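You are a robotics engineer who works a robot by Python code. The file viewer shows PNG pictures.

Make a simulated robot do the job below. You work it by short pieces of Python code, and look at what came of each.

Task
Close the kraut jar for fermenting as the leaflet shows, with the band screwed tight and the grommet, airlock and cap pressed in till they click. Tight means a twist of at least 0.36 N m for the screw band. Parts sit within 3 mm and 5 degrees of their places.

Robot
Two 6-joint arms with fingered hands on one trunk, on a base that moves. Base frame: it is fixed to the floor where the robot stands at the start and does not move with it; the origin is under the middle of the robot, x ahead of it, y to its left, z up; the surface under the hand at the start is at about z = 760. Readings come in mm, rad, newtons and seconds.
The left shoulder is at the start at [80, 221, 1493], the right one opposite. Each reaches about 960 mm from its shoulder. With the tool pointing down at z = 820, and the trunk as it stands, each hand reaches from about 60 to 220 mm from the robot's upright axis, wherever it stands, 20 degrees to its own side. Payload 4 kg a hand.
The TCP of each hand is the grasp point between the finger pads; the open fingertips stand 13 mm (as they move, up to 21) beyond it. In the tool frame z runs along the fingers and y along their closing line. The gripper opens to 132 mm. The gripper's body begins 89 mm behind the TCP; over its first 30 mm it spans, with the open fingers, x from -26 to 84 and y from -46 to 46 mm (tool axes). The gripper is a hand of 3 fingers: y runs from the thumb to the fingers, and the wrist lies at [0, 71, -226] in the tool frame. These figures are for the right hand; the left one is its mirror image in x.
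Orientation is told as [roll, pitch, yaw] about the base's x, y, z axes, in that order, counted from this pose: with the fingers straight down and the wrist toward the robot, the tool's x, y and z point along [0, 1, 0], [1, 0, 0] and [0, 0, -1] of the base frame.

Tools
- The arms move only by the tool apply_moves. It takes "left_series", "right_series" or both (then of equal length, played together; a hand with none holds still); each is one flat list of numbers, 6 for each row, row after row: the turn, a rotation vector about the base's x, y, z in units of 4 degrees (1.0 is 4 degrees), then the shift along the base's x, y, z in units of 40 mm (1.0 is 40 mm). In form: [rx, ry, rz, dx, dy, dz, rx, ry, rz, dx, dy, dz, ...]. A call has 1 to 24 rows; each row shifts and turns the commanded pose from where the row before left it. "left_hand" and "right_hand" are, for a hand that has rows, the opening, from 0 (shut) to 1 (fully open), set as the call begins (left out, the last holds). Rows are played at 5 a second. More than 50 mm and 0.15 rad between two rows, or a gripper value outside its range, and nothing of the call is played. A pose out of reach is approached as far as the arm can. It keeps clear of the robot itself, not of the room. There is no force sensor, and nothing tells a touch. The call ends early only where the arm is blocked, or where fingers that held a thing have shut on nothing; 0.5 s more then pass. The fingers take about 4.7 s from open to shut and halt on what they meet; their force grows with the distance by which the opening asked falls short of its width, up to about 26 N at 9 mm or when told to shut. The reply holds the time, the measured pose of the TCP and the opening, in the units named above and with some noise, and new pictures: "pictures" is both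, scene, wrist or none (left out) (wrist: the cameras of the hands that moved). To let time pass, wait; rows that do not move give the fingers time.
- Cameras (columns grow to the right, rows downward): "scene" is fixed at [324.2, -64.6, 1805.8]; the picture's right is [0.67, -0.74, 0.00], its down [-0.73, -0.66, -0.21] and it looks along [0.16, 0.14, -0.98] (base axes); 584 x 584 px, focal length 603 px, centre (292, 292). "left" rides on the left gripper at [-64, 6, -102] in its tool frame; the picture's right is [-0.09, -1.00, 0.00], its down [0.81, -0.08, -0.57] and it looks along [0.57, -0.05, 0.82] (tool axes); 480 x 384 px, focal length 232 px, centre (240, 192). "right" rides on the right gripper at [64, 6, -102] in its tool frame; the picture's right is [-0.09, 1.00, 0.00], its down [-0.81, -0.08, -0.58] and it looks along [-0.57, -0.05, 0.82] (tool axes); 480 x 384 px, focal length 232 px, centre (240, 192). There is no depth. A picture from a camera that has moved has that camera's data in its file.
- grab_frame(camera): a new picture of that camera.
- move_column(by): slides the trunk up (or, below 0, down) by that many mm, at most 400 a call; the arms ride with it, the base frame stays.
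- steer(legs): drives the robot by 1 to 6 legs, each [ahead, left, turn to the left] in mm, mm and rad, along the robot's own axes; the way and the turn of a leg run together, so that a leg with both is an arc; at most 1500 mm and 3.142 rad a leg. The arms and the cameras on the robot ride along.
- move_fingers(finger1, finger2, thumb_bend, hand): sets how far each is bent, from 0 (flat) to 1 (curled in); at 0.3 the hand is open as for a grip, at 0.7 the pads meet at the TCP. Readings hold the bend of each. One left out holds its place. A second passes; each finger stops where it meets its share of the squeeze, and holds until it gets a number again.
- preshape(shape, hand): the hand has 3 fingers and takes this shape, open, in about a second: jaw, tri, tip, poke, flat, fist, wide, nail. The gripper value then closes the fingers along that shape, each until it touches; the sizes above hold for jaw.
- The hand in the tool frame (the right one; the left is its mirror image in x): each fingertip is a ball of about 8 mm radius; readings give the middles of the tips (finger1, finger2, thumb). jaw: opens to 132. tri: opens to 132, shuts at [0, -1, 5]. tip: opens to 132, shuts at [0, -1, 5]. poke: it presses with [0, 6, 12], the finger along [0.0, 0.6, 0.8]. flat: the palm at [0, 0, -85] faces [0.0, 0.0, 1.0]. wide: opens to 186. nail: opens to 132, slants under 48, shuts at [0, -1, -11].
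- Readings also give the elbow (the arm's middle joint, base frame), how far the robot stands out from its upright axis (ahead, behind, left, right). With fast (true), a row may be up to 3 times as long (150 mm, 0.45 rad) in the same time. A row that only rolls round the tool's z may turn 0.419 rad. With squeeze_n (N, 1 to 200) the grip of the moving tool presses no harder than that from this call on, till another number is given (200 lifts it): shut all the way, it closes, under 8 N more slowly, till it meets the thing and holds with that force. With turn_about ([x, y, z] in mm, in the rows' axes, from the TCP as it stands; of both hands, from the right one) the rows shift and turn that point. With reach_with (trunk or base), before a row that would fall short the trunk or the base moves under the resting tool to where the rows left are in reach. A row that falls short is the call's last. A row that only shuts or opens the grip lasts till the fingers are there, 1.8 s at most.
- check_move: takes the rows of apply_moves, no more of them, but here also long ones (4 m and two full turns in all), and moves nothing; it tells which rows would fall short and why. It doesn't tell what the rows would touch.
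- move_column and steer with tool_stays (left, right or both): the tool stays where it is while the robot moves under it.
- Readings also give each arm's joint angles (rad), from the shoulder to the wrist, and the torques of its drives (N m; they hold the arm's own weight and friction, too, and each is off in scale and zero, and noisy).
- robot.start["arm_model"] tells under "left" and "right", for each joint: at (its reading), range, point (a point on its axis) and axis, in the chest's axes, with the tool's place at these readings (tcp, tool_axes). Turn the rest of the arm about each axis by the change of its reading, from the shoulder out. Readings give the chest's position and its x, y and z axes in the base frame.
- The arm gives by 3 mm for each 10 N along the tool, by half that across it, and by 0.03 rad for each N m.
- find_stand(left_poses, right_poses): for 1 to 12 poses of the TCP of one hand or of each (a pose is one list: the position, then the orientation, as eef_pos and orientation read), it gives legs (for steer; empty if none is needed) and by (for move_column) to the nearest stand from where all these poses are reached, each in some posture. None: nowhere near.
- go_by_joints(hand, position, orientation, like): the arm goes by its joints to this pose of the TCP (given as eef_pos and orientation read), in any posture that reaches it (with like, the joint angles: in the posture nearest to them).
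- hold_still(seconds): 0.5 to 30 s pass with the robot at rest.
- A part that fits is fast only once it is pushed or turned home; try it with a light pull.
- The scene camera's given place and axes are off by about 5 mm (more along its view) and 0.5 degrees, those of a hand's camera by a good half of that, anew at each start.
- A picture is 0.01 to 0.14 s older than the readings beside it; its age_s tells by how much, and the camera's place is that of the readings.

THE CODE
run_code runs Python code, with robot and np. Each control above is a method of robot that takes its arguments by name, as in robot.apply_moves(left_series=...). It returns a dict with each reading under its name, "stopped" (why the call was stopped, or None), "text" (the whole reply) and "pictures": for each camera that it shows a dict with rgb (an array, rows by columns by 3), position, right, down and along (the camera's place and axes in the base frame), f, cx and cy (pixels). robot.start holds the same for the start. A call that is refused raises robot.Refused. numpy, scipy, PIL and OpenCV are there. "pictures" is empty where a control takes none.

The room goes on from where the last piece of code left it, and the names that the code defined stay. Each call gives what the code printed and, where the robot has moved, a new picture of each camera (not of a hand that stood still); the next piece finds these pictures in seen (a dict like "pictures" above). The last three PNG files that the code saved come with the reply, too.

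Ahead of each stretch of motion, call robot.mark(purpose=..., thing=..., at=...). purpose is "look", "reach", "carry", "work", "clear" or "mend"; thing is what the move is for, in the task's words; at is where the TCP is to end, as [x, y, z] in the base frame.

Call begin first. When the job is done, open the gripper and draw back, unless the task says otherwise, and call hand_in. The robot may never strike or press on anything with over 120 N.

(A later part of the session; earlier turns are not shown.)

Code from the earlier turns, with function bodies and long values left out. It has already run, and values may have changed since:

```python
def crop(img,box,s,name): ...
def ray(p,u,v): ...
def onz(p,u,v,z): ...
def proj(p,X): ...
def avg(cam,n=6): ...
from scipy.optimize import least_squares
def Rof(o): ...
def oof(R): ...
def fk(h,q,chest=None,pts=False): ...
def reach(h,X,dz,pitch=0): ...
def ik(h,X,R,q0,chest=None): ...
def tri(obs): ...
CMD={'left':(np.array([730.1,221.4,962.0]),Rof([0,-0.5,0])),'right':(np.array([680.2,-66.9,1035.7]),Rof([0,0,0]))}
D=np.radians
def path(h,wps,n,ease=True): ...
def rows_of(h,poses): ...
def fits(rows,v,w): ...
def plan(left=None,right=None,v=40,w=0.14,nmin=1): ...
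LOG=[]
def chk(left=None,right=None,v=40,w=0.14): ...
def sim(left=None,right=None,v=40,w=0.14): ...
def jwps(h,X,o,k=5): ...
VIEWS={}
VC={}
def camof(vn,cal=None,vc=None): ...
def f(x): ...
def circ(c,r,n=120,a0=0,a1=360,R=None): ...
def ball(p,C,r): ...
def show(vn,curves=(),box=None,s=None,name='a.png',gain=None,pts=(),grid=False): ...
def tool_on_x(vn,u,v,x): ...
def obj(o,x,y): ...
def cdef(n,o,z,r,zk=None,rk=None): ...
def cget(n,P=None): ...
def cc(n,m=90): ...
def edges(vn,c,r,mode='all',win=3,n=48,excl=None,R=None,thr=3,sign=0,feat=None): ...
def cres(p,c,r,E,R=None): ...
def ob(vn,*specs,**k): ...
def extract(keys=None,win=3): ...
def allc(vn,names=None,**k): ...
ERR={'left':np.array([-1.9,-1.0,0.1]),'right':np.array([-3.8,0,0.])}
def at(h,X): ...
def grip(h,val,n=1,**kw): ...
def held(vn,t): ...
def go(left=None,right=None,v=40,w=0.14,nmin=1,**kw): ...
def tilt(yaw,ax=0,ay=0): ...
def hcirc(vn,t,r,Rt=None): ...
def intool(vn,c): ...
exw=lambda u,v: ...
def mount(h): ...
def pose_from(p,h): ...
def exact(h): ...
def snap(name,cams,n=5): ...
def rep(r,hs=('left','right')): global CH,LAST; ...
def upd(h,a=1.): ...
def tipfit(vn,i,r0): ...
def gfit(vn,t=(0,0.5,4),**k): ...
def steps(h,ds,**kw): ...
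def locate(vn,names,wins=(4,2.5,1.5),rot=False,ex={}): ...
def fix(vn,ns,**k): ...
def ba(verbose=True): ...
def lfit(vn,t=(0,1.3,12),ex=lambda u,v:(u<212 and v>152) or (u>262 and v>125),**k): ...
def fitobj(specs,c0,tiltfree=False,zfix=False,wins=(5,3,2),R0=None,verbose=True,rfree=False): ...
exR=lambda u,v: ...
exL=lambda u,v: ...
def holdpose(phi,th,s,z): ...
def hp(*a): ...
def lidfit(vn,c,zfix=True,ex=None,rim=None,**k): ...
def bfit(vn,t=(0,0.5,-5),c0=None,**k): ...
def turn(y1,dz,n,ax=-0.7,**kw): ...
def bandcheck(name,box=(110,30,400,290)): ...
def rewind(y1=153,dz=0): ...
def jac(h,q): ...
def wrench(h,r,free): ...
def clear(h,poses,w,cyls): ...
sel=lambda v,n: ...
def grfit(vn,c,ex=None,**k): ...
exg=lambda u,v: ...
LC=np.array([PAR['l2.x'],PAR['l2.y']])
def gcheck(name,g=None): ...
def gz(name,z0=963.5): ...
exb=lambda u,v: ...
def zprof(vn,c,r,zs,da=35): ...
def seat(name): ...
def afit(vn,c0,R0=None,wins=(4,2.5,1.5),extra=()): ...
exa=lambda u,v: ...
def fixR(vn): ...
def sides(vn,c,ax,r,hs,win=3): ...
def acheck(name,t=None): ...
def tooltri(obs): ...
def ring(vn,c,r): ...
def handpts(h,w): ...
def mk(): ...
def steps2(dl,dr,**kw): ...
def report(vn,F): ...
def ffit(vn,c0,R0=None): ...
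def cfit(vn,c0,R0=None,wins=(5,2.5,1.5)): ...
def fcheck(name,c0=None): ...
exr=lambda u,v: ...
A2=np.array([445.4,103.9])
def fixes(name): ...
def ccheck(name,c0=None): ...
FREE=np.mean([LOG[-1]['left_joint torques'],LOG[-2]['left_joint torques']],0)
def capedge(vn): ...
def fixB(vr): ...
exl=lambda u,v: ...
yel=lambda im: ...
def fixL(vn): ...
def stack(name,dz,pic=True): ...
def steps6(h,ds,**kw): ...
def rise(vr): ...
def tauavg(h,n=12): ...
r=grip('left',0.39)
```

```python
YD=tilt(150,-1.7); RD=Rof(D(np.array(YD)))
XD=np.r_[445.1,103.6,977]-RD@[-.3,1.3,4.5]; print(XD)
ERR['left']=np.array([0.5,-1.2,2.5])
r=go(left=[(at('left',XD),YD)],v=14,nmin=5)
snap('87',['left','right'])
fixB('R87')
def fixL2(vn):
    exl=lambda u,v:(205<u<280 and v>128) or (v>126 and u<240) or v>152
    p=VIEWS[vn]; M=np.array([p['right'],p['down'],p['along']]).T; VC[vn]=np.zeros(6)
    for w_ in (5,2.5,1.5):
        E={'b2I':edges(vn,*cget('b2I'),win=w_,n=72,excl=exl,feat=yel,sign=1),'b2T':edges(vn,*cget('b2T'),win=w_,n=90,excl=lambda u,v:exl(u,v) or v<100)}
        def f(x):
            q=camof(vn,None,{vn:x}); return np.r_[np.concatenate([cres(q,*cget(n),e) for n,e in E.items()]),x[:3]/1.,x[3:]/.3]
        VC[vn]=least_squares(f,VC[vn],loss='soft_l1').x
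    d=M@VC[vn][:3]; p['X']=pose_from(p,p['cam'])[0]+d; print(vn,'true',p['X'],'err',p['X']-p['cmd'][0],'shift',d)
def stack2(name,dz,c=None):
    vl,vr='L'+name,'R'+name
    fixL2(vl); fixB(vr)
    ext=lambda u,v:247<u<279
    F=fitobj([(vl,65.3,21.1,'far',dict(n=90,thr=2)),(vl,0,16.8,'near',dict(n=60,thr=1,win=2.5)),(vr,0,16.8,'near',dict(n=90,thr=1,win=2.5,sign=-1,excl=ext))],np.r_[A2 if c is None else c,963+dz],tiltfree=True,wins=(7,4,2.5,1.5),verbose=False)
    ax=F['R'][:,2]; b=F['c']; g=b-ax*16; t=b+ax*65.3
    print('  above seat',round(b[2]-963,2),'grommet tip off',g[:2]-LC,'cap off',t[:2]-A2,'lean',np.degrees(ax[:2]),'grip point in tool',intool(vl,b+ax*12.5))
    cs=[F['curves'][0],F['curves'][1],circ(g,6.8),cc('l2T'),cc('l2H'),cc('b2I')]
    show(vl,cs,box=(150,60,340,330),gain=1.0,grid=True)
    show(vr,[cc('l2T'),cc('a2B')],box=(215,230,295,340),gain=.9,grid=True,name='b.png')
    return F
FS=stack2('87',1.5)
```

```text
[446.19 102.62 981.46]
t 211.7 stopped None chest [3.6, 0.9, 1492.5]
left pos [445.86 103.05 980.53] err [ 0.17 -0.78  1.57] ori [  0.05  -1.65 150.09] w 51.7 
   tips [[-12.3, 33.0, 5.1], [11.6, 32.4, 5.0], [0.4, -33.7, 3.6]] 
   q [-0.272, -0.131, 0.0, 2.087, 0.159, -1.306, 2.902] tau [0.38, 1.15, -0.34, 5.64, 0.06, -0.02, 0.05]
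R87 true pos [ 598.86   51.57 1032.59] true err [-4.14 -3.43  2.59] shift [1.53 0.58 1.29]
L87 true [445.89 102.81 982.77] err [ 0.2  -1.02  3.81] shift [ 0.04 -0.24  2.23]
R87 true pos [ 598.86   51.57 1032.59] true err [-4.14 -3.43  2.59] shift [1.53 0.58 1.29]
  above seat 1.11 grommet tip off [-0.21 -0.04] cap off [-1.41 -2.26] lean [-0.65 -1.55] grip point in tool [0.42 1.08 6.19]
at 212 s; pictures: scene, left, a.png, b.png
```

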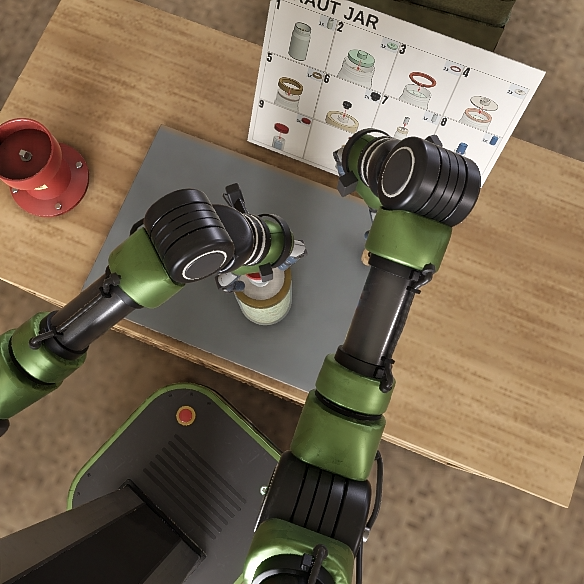

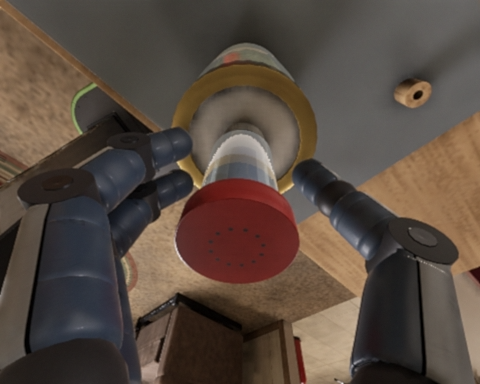

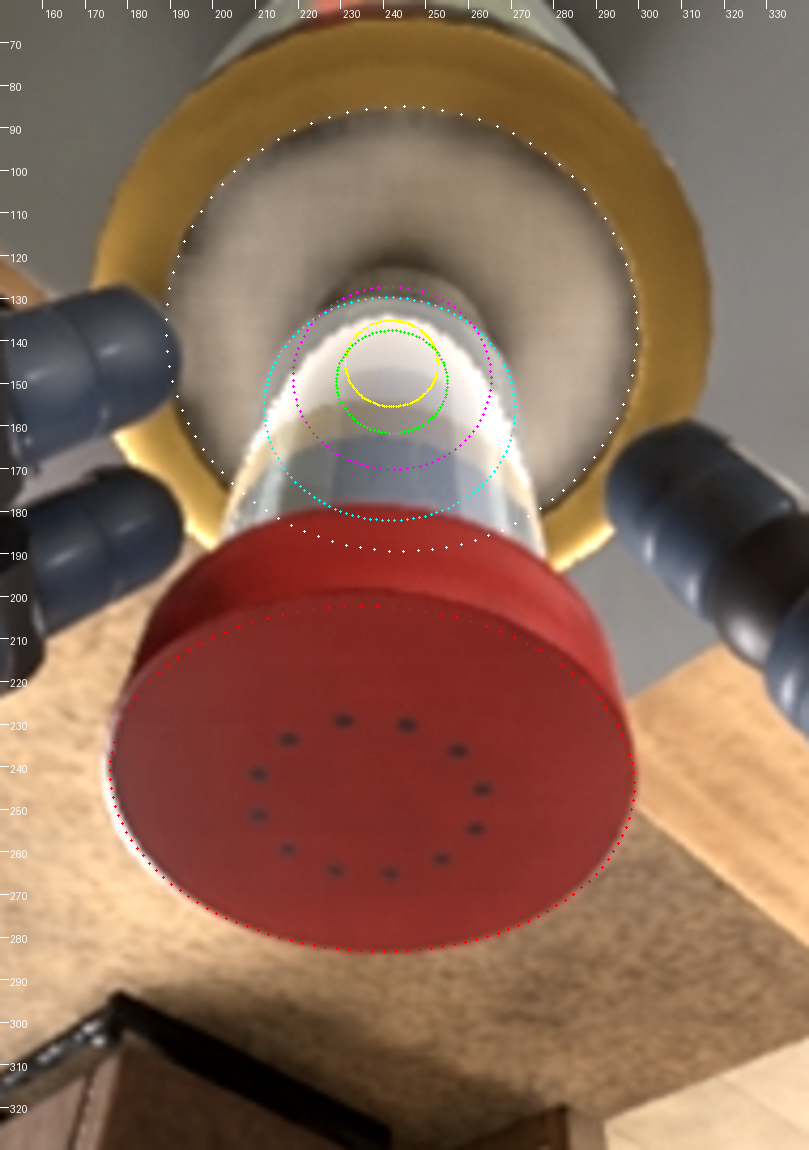

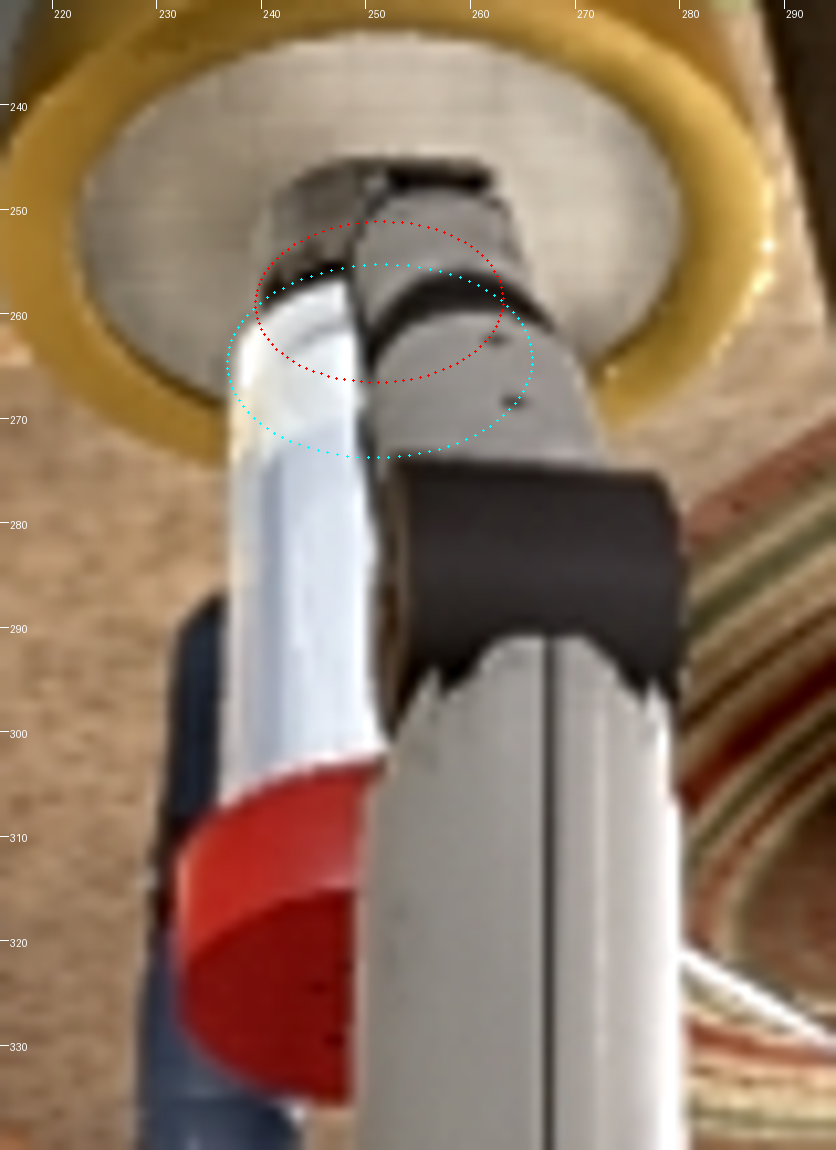

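```python
def stack2(name,dz,c=None,pic=True):
    vl,vr='L'+name,'R'+name
    fixL2(vl); fixB(vr)
    ext=lambda u,v:247<u<283
    F=fitobj([(vl,65.3,21.1,'far',dict(n=90,thr=2)),(vl,65.3,21.1,'near',dict(n=90,thr=1)),(vl,0,16.8,'near',dict(n=60,thr=1,win=2.5)),(vr,0,16.8,'near',dict(n=120,thr=1,win=2.5,sign=-1,excl=ext)),(vr,65.3,21.1,'far',dict(n=90,thr=1,win=2.5,excl=ext)),(vr,55.4,21.19,'near',dict(n=90,thr=1,win=2.5,excl=ext))],np.r_[A2 if c is None else c,963+dz],tiltfree=True,wins=(7,4,2.5,1.5),verbose=False)
    ax=F['R'][:,2]; b=F['c']; g=b-ax*16; t=b+ax*65.3
    print('  above seat',round(b[2]-963,2),'grommet tip off',g[:2]-LC,'cap off',t[:2]-A2,'lean',np.degrees(ax[:2]),'grip point in tool',intool(vl,b+ax*12.5),'capedge',capedge(vr))
    cs=[F['curves'][0],F['curves'][2],circ(g,6.8),cc('l2T'),cc('l2H'),cc('b2I')]
    if pic:
        show(vl,cs,box=(150,60,340,330),gain=1.0,grid=True)
        show(vr,cs if dz>5 else [cc('l2T'),cc('a2B')],box=(215,230,295,355),gain=.9,grid=True,name='b.png')
    return F
FS=stack2('87',1.5,pic=False)
r=grip('left',0.0,squeeze_n=6)
r=grip('left',0.0,squeeze_n=18)
FREE=np.mean([l['left_joint torques'] for l in LOG[-3:]],0)
snap('88',['left','right'])
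FS=stack2('88',1.5)
```

```text
L87 true [445.89 102.81 982.77] err [ 0.2  -1.02  3.81] shift [ 0.04 -0.24  2.23]
R87 true pos [ 598.86   51.57 1032.59] true err [-4.14 -3.43  2.59] shift [1.53 0.58 1.29]
  above seat 1.61 grommet tip off [-0.28 -0.35] cap off [-0.84 -0.81] lean [-0.2  -0.31] grip point in tool [0.08 1.11 5.69] capedge 1020.0
t 213.6 stopped None chest [3.6, 0.9, 1492.5]
left pos [445.81 103.04 980.72] err [ 0.12 -0.78  1.76] ori [  0.04  -1.61 150.07] w 27.8 
   tips [[-11.8, 20.3, 4.8], [11.8, 22.2, 5.1], [0.0, -21.7, 4.0]] 
   q [-0.272, -0.131, 0.0, 2.089, 0.159, -1.306, 2.902] tau [0.66, 0.81, -0.6, 5.56, 0.02, -0.07, -0.02]
t 214.4 stopped None chest [3.7, 0.9, 1492.5]
left pos [445.94 103.04 980.62] err [ 0.24 -0.78  1.66] ori [  0.04  -1.6  150.07] w 27.2 
   tips [[-11.9, 20.6, 5.1], [11.5, 22.0, 5.1], [-0.1, -21.2, 2.8]] 
   q [-0.272, -0.131, 0.0, 2.089, 0.159, -1.306, 2.902] tau [1.02, 0.58, -0.61, 4.86, 0.09, -0.05, 0.08]
L88 true [446.08 102.74 982.76] err [ 0.38 -1.09  3.8 ] shift [ 0.14 -0.3   2.15]
R88 true pos [ 598.84   51.62 1032.37] true err [-4.16 -3.38  2.37] shift [1.5  0.63 1.17]
  above seat 2.03 grommet tip off [-0.01 -0.8 ] cap off [-2.22  0.38] lean [-1.36  0.85] grip point in tool [0.16 1.65 5.29] capedge 1021.3
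at 214 s; pictures: scene, left, a.png, b.png
```

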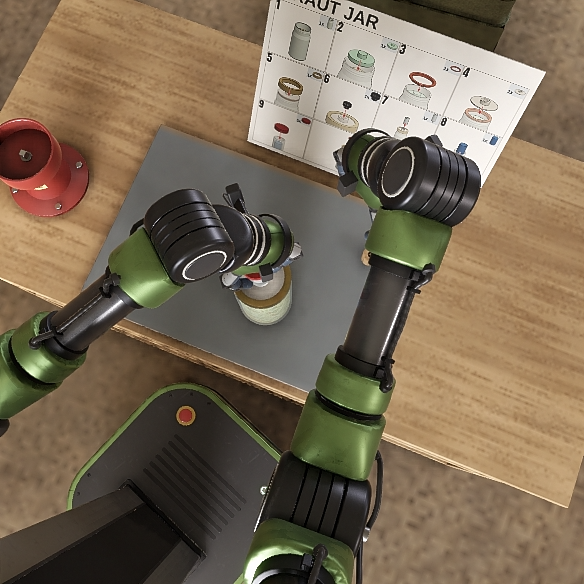

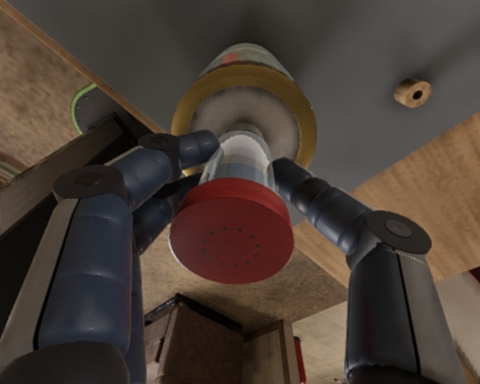

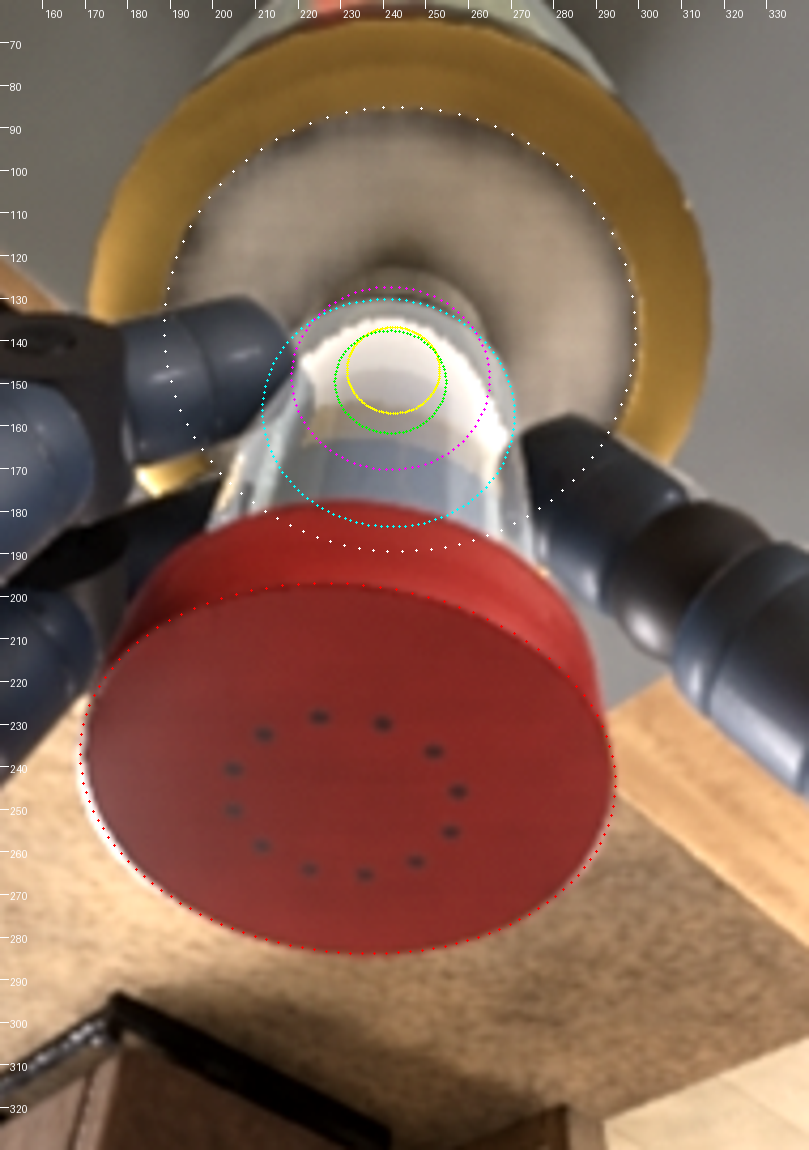

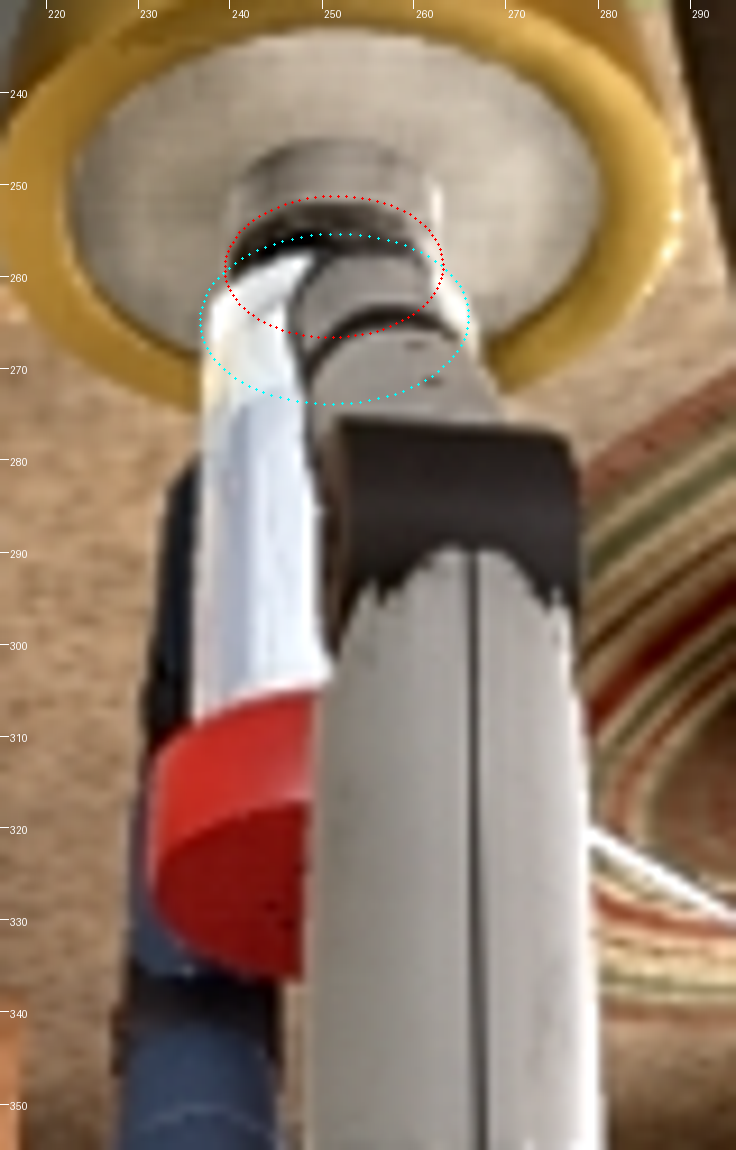

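```python
r=steps6('left',[(.3,-.1,2.5,.4,.4,0),(.3,-.1,4,.4,.4,0),(.2,0,4.5,.3,.35,0)])
print(wrench('left',r,FREE),CMD['left'][0])
snap('89',['left','right'])
FS=stack2('89',13)
```

```text
t 215.4 stopped None chest [3.8, 0.8, 1492.5]
left pos [446.75 103.47 991.1 ] err [ 0.26 -0.16  1.14] ori [ -0.38  -3.24 150.06] w 26.9 
   tips [[-11.9, 20.6, 5.1], [11.5, 22.0, 5.1], [-0.1, -21.2, 2.8]] 
   q [-0.281, -0.105, 0.0, 2.098, 0.141, -1.365, 2.913] tau [0.5, 2.17, -0.35, 4.99, -0.03, -0.11, 0.17]
[ 4.   -2.28  0.6   0.58  1.02  0.17] [446.49 103.62 989.96]
L89 true [446.95 103.12 992.46] err [ 0.46 -0.51  2.5 ] shift [ 0.2  -0.35  1.36]
R89 true pos [ 598.89   51.56 1032.44] true err [-4.11 -3.44  2.44] shift [1.46 0.57 1.24]
  above seat 11.82 grommet tip off [0.2  0.34] cap off [-0.11 -0.28] lean [-0.02 -0.41] grip point in tool [0.08 1.57 5.24] capedge 1012.0
at 215 s; pictures: scene, left, a.png, b.png
```

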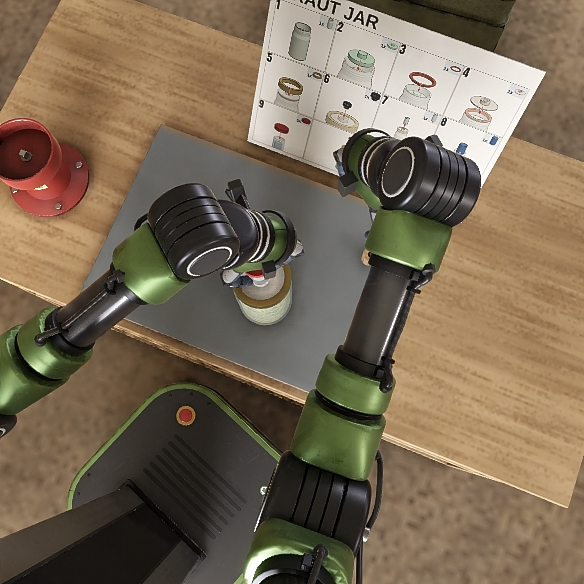

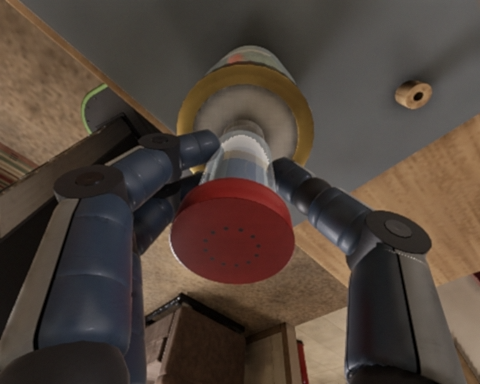

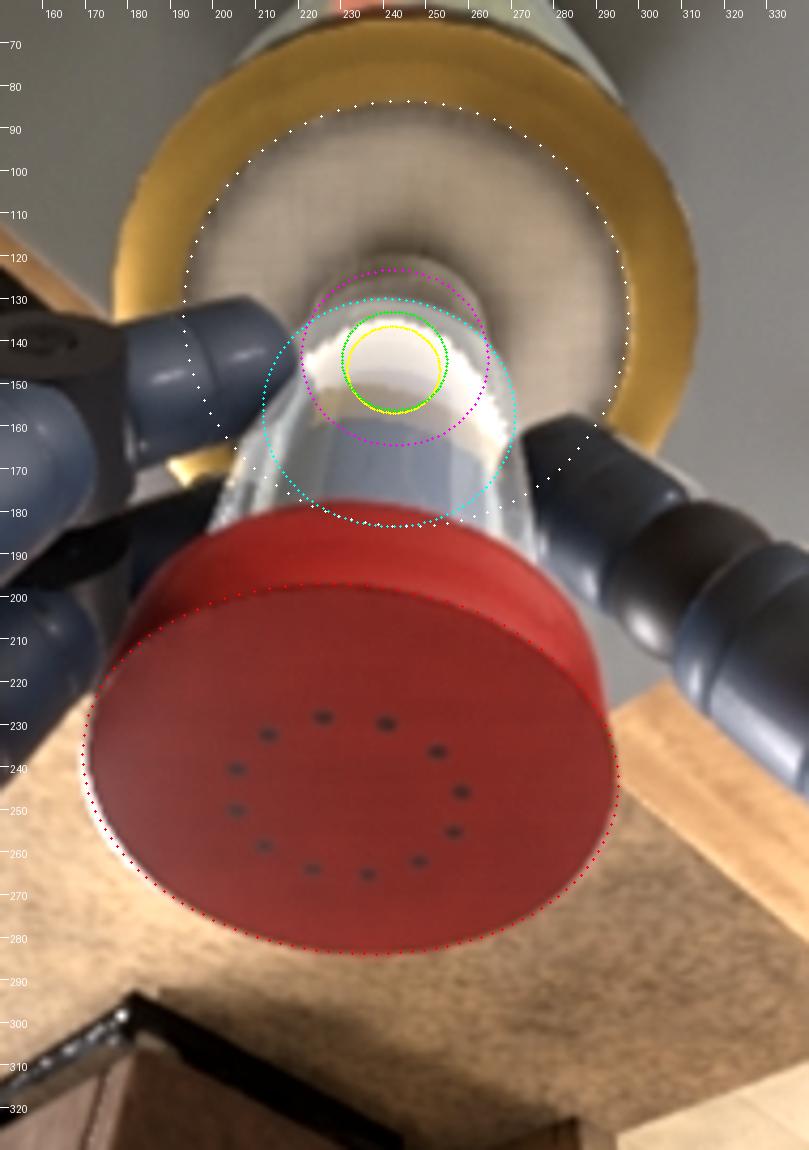

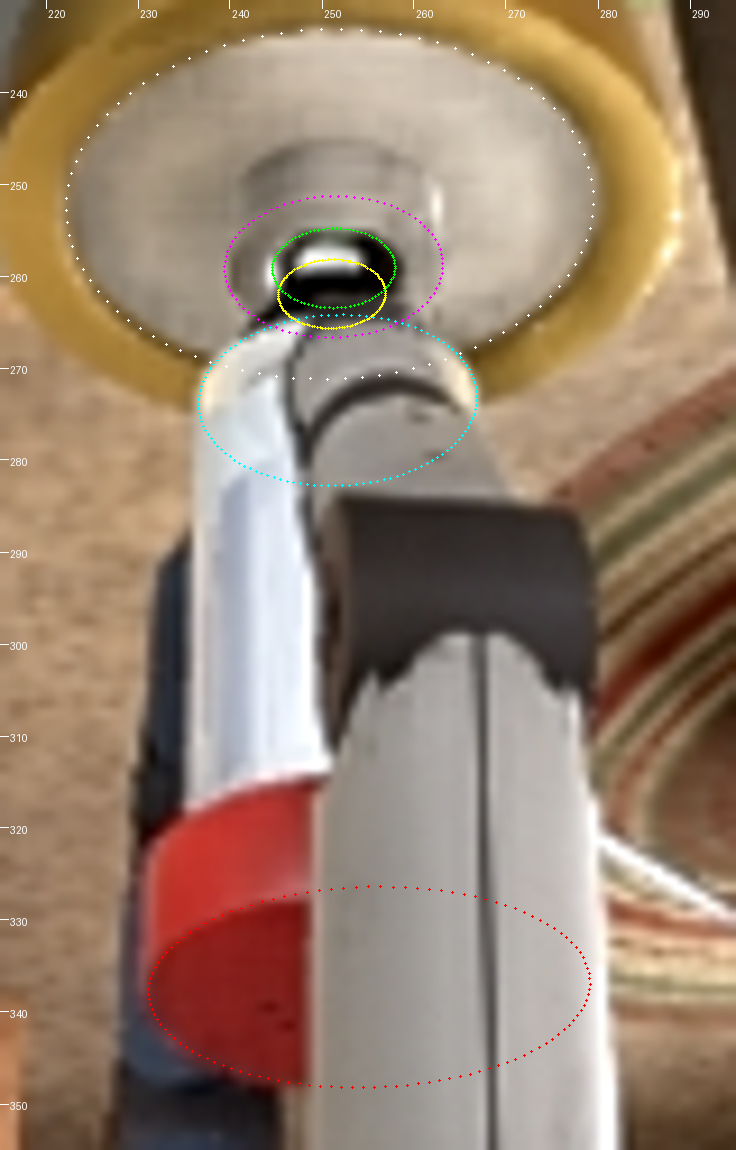

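```python
r=steps('left',[(-.4,-.35,-2.5),(0,0,-2.5),(0,0,-2.5),(0,0,-2.5),(0,0,-2.5)])
print(wrench('left',r,FREE),CMD['left'][0])
snap('90',['left','right'])
fixB('R90'); ce=capedge('R90'); print(ce)
FS=stack2('90',ce-1018.5 if ce>1015 else 6)
```

```text
t 216.7 stopped None chest [3.6, 0.8, 1492.6]
left pos [446.35 102.84 979.48] err [ 0.26 -0.43  2.02] ori [ -0.5   -3.26 150.11] w 26.9 
   tips [[-11.9, 20.6, 5.1], [11.5, 22.0, 5.1], [-0.1, -21.2, 2.8]] 
   q [-0.283, -0.115, 0.0, 2.073, 0.14, -1.33, 2.911] tau [0.79, -0.9, -0.54, 4.68, -0.03, -0.19, 0.04]
[-2.71  1.   -2.42 -0.18 -0.63  0.06] [446.09 103.27 977.46]
R90 true pos [ 598.79   51.58 1032.44] true err [-4.21 -3.42  2.44] shift [1.45 0.6  1.15]
1019.7
L90 true [446.43 102.25 981.48] err [ 0.34 -1.02  4.03] shift [ 0.08 -0.59  2.01]
R90 true pos [ 598.79   51.58 1032.44] true err [-4.21 -3.42  2.44] shift [1.45 0.6  1.15]
  above seat 1.11 grommet tip off [-0.33 -0.51] cap off [-0.64 -1.22] lean [-0.02 -0.48] grip point in tool [0.11 1.59 4.97] capedge 1019.7
at 217 s; pictures: scene, left, a.png, b.png
```

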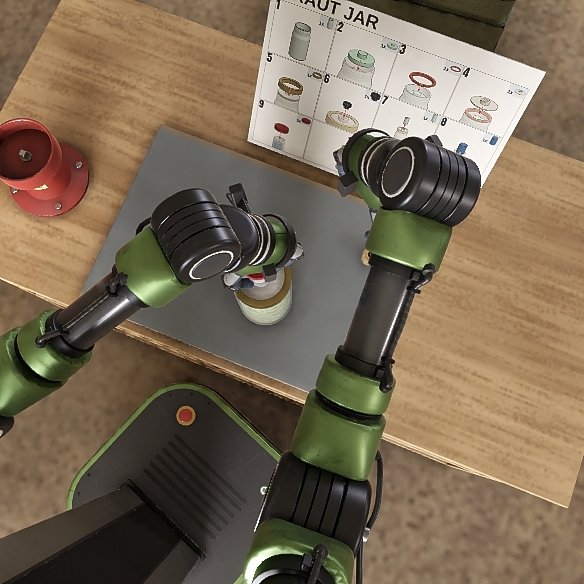

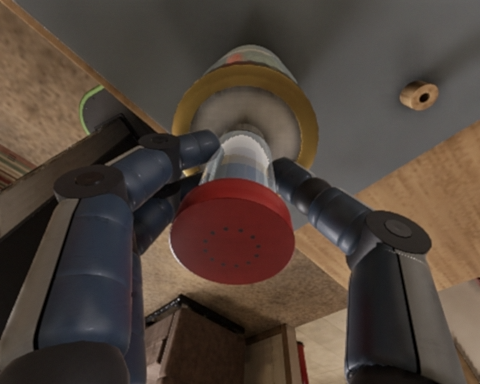

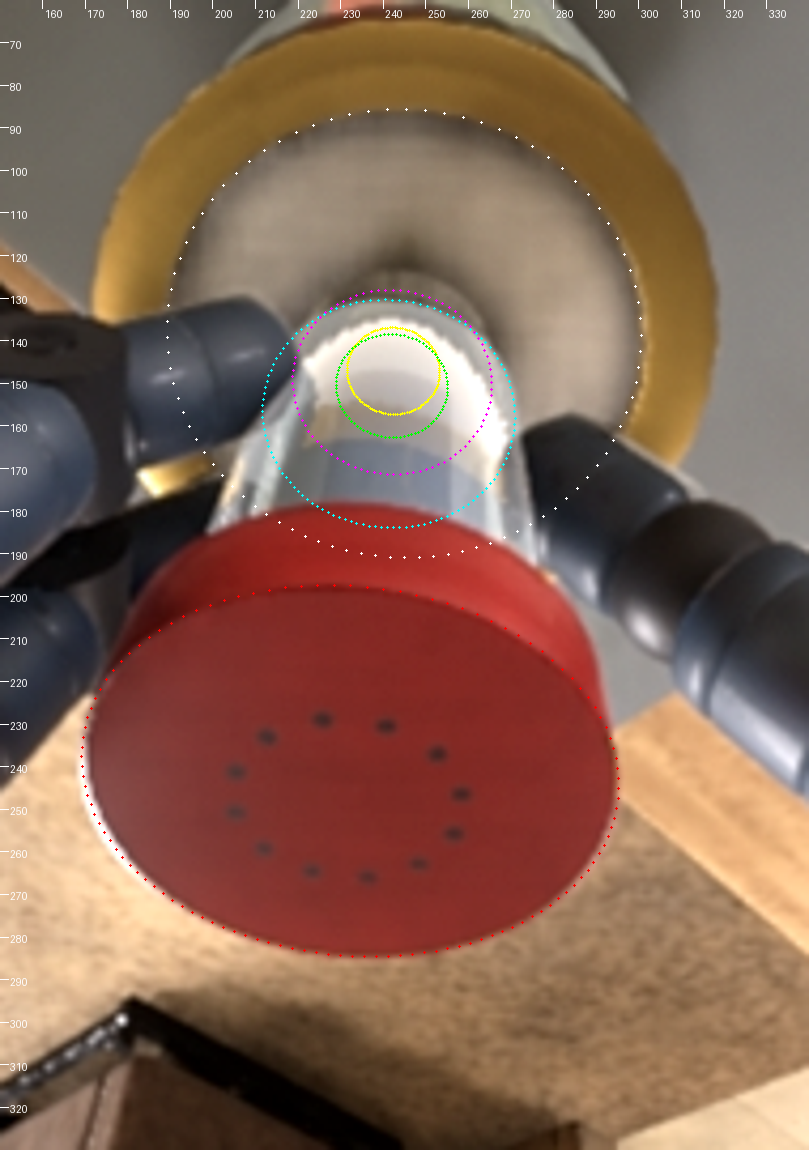

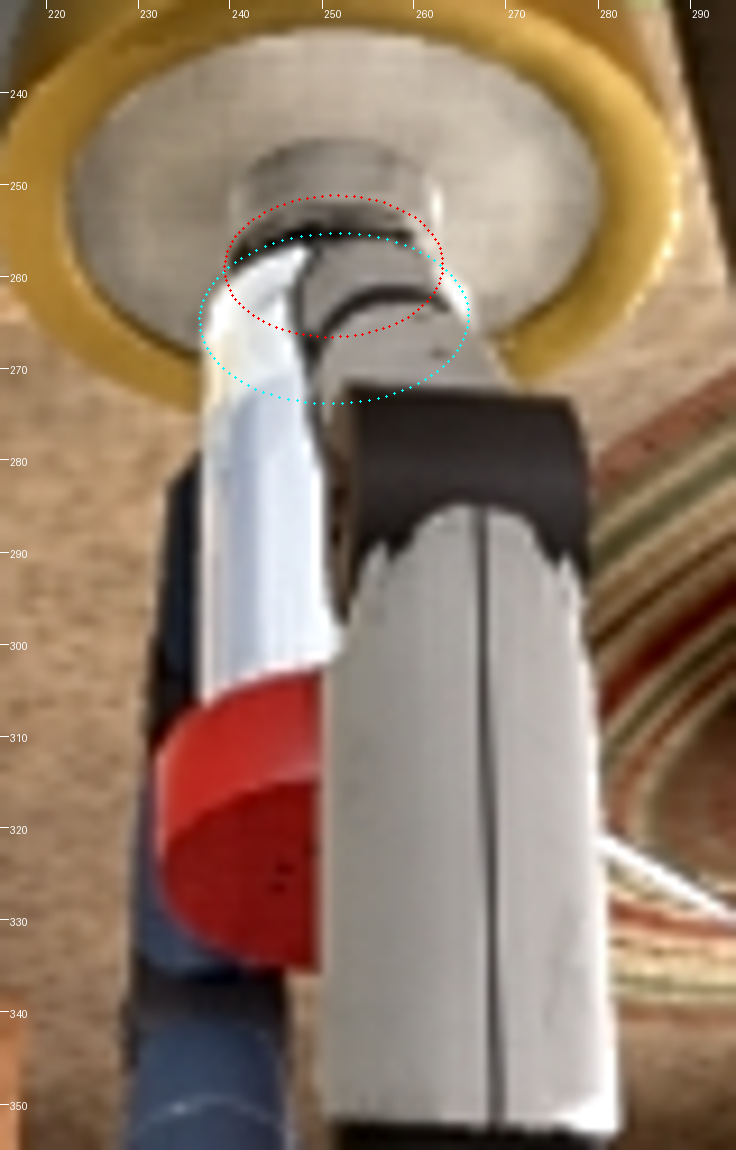

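```python
r=steps('left',[(.2,.4,-2),(0,.2,-3),(0,.2,-3),(0,.2,-3),(0,.2,-2.5)],left_hand=0.0,squeeze_n=21)
print(wrench('left',r,FREE),CMD['left'][0])
snap('91',['left','right'])
FS=stack2('91',0)
```

```text
t 217.9 stopped None chest [0.9, -0.6, 1492.3]
left pos [448.14 102.35 976.53] err [ 1.85 -2.13 12.57] ori [ -0.54  -2.95 150.07] w 28.7 
   tips [[-11.3, 21.0, 4.0], [11.4, 20.9, 3.6], [-0.6, -18.2, 2.5]] 
   q [-0.281, -0.113, 0.0, 2.058, 0.143, -1.312, 2.906] tau [0.09, -5.99, -1.05, -1.39, -0.08, -0.45, 0.11]
[ -0.98  -1.9  -19.18   0.12  -0.88   0.23] [446.29 104.47 963.96]
L91 true [447.29 101.91 978.28] err [ 1.   -2.57 14.32] shift [-0.85 -0.44  1.74]
R91 true pos [ 598.22   51.26 1033.47] true err [-4.78 -3.74  3.47] shift [ 1.63 -0.53  0.7 ]
  above seat 0.36 grommet tip off [-0.03 -0.35] cap off [-0.47 -1.14] lean [-0.11 -0.53] grip point in tool [-0.02  2.5   2.55] capedge 1018.8
at 218 s; pictures: scene, left, a.png, b.png
```

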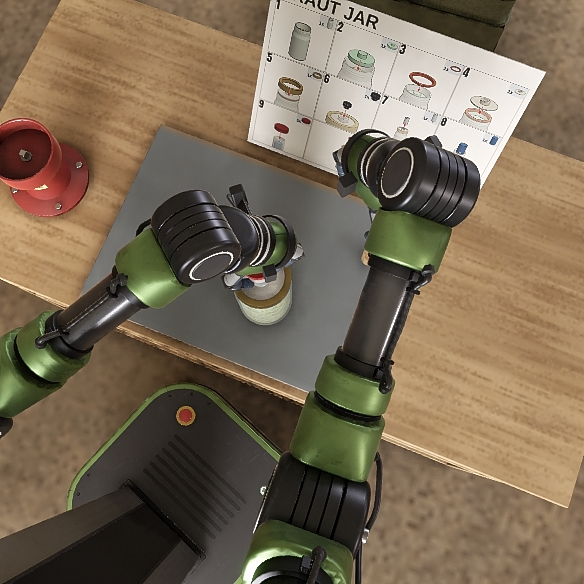

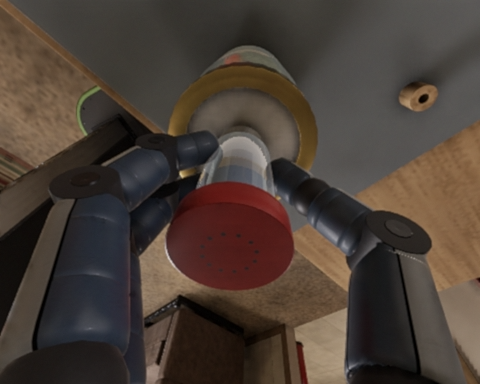

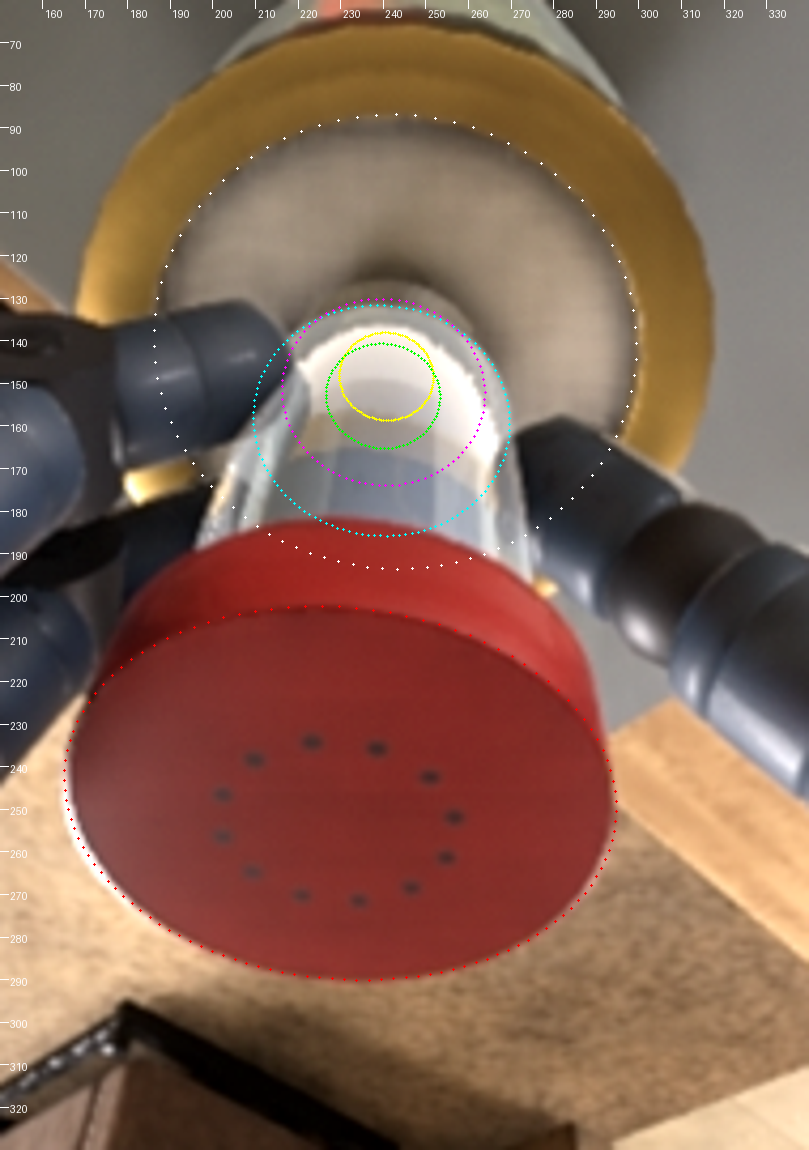

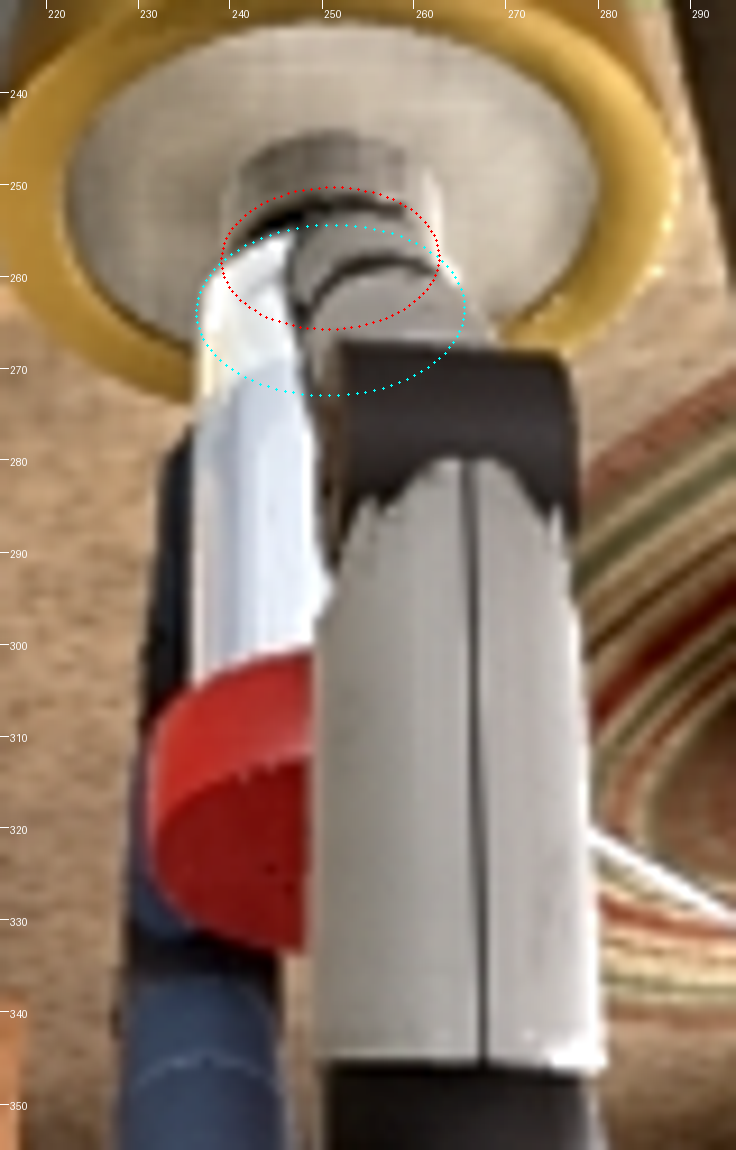

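```python
robot.mark(purpose='work',thing='grommet',at=[446.8,102,981])
r=steps('left',[(.1,-.45,3),(.1,-.4,3),(.1,-.4,3),(.1,-.3,2.2),(.1,-.2,1.4),(0,-.1,1.0)])
print(wrench('left',r,FREE),CMD['left'][0])
snap('92',['left','right'])
FS=stack2('92',0,pic=False)
r=steps('left',[(0,0,.9),(0,0,.9)])
print(wrench('left',r,FREE),CMD['left'][0])
snap('93',['left','right'])
FS=stack2('93',0)
```

```text
t 219.3 stopped None chest [4.4, 0.7, 1491.9]
left pos [447.61 102.22 979.09] err [ 0.82 -0.4   1.53] ori [ -0.4   -3.28 150.09] w 28.6 
   tips [[-11.6, 19.1, 4.2], [11.4, 20.9, 3.6], [-0.5, -20.0, 2.8]] 
   q [-0.283, -0.113, 0.0, 2.07, 0.14, -1.328, 2.911] tau [1.91, 1.8, -0.77, 5.39, 0.19, -0.16, 0.04]
[ 3.47  3.19  1.13 -0.77  0.99 -0.35] [446.79 102.62 977.56]
L92 true [447.12 102.05 980.28] err [ 0.33 -0.57  2.72] shift [-0.48 -0.16  1.19]
R92 true pos [ 599.7    51.36 1033.07] true err [-3.3  -3.64  3.07] shift [ 0.47 -1.02  1.25]
  above seat 0.48 grommet tip off [ 0.1 -0.4] cap off [-0.49 -1.08] lean [-0.22 -0.46] grip point in tool [0.   2.09 4.42] capedge 1018.9
t 219.9 stopped None chest [4.2, 0.8, 1491.9]
left pos [447.62 101.08 978.38] err [ 0.83 -1.55 -0.98] ori [ -0.4   -3.34 150.08] w 28.4 
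   tips [[-11.8, 21.3, 4.2], [11.3, 20.8, 4.5], [-0.5, -20.0, 2.8]] 
   q [-0.283, -0.112, 0.0, 2.07, 0.14, -1.33, 2.911] tau [0.73, 4.4, -1.34, 7.05, 0.0, 0.03, 0.16]
[ 4.69 -1.74  6.38  0.55  1.35  0.12] [446.79 102.62 979.36]
L93 true [447.11 102.01 980.56] err [ 0.32 -0.62  1.2 ] shift [-0.51  0.93  2.18]
R93 true pos [ 599.11   51.49 1032.7 ] true err [-3.89 -3.51  2.7 ] shift [-0.02 -0.88  0.97]
  above seat 0.34 grommet tip off [ 0.01 -0.34] cap off [-0.54 -1.13] lean [-0.19 -0.54] grip point in tool [-0.03  2.15  4.85] capedge 1018.7
at 220 s; pictures: scene, a.png, b.png
```

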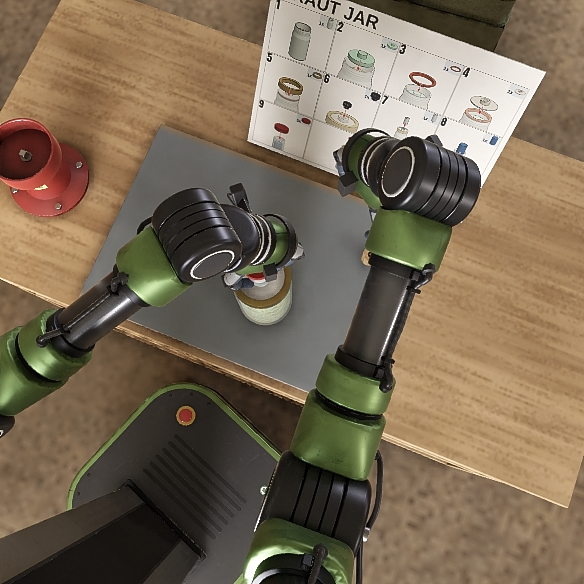

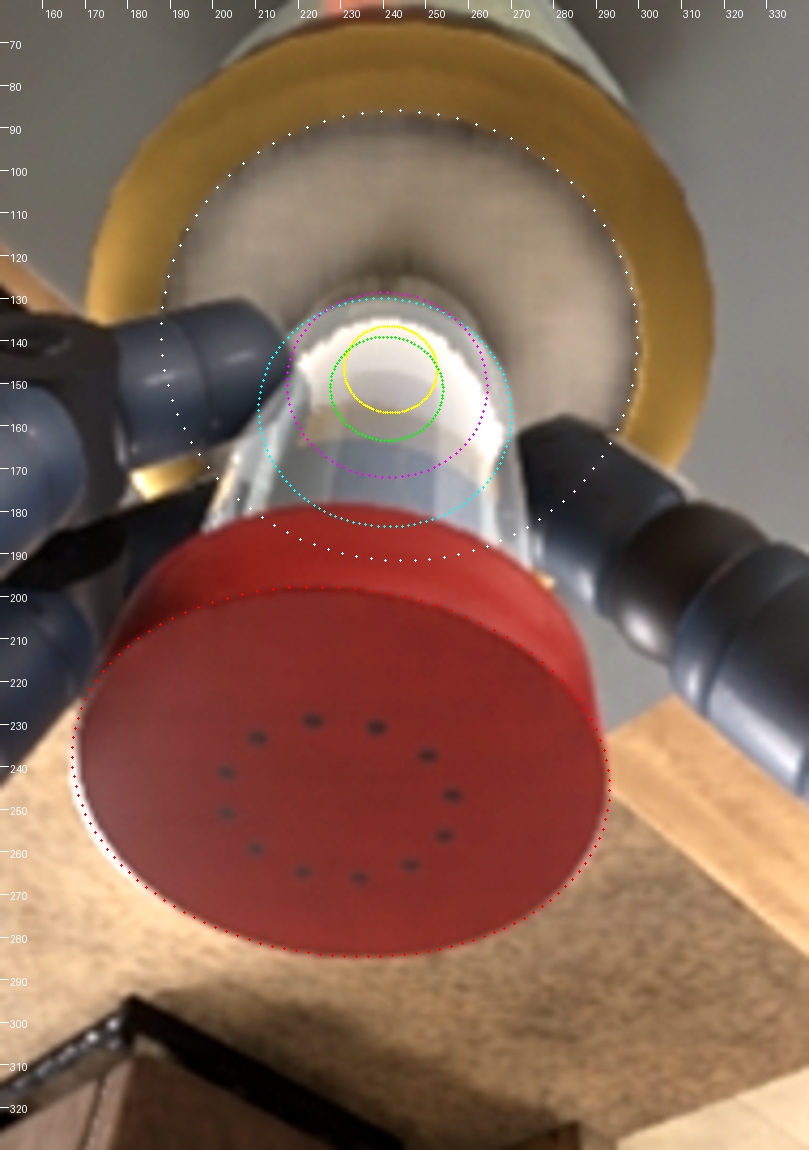

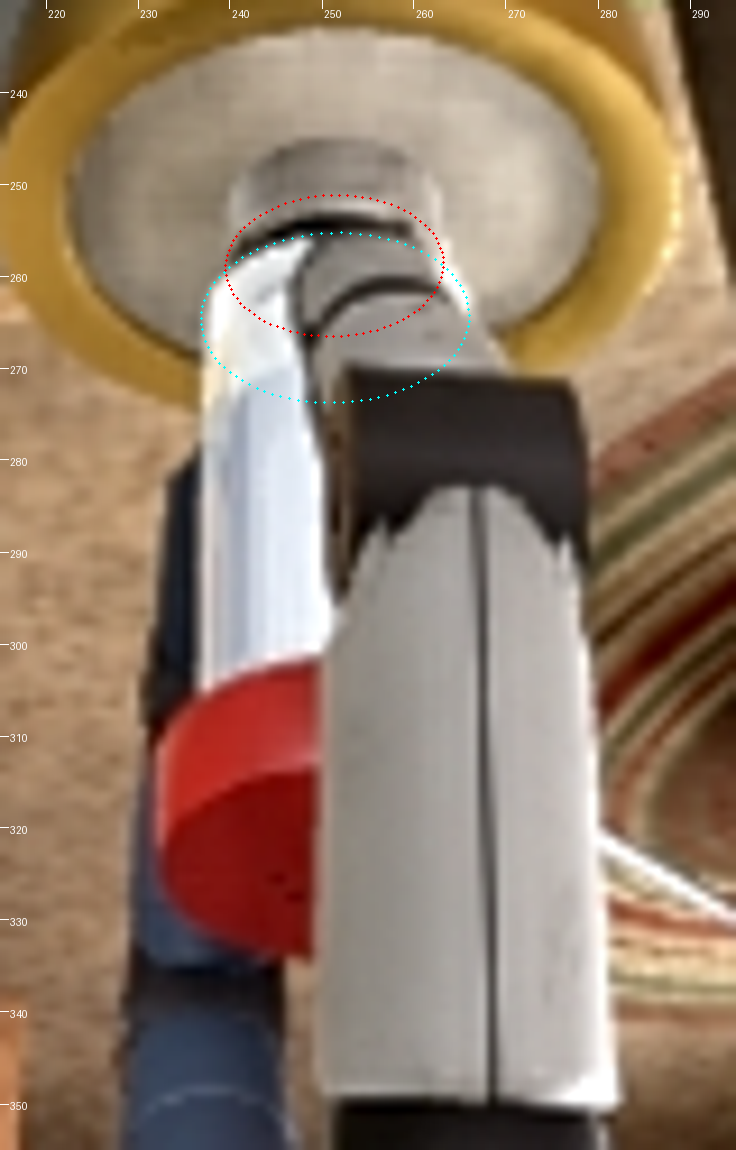

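```python
robot.mark(purpose='clear',thing='airlock',at=[447,102,1050])
r=steps('left',[(-.1,.2,-2.3)],left_hand=0.0,squeeze_n=8)
r=grip('left',0.5)
snap('94',['left','right'])
FS=stack2('94',0)
```

```text
t 220.6 stopped None chest [2.8, 1.1, 1491.8]
left pos [447.81 100.93 978.53] err [ 1.12 -1.89  1.47] ori [ -0.45  -3.31 150.08] w 28.2 
   tips [[-11.9, 20.8, 5.0], [11.7, 21.6, 5.7], [-0.5, -20.0, 2.8]] 
   q [-0.283, -0.112, 0.0, 2.068, 0.14, -1.33, 2.911] tau [0.56, 2.59, -1.0, 5.34, 0.08, 0.25, 0.14]
t 221.9 stopped None chest [2.9, 0.9, 1491.8]
left pos [448.02 100.73 978.82] err [ 1.33 -2.09  1.76] ori [ -0.46  -3.29 150.06] w 64.9 
   tips [[-11.9, 40.2, 4.6], [11.3, 41.4, 4.8], [-0.1, -41.6, 3.5]] 
   q [-0.283, -0.11, 0.0, 2.068, 0.14, -1.33, 2.911] tau [0.71, 0.89, -0.73, 5.18, 0.03, -0.09, 0.04]
L94 true [447.47 101.77 981.35] err [ 0.78 -1.06  4.29] shift [-0.55  1.04  2.53]
R94 true pos [ 599.13   51.37 1032.78] true err [-3.87 -3.63  2.78] shift [ 0.18 -0.92  0.96]
  above seat 0.47 grommet tip off [-0.06 -0.36] cap off [-0.66 -1.04] lean [-0.22 -0.46] grip point in tool [-0.01  2.63  5.55] capedge 1018.7
at 222 s; pictures: scene, left, a.png, b.png
```

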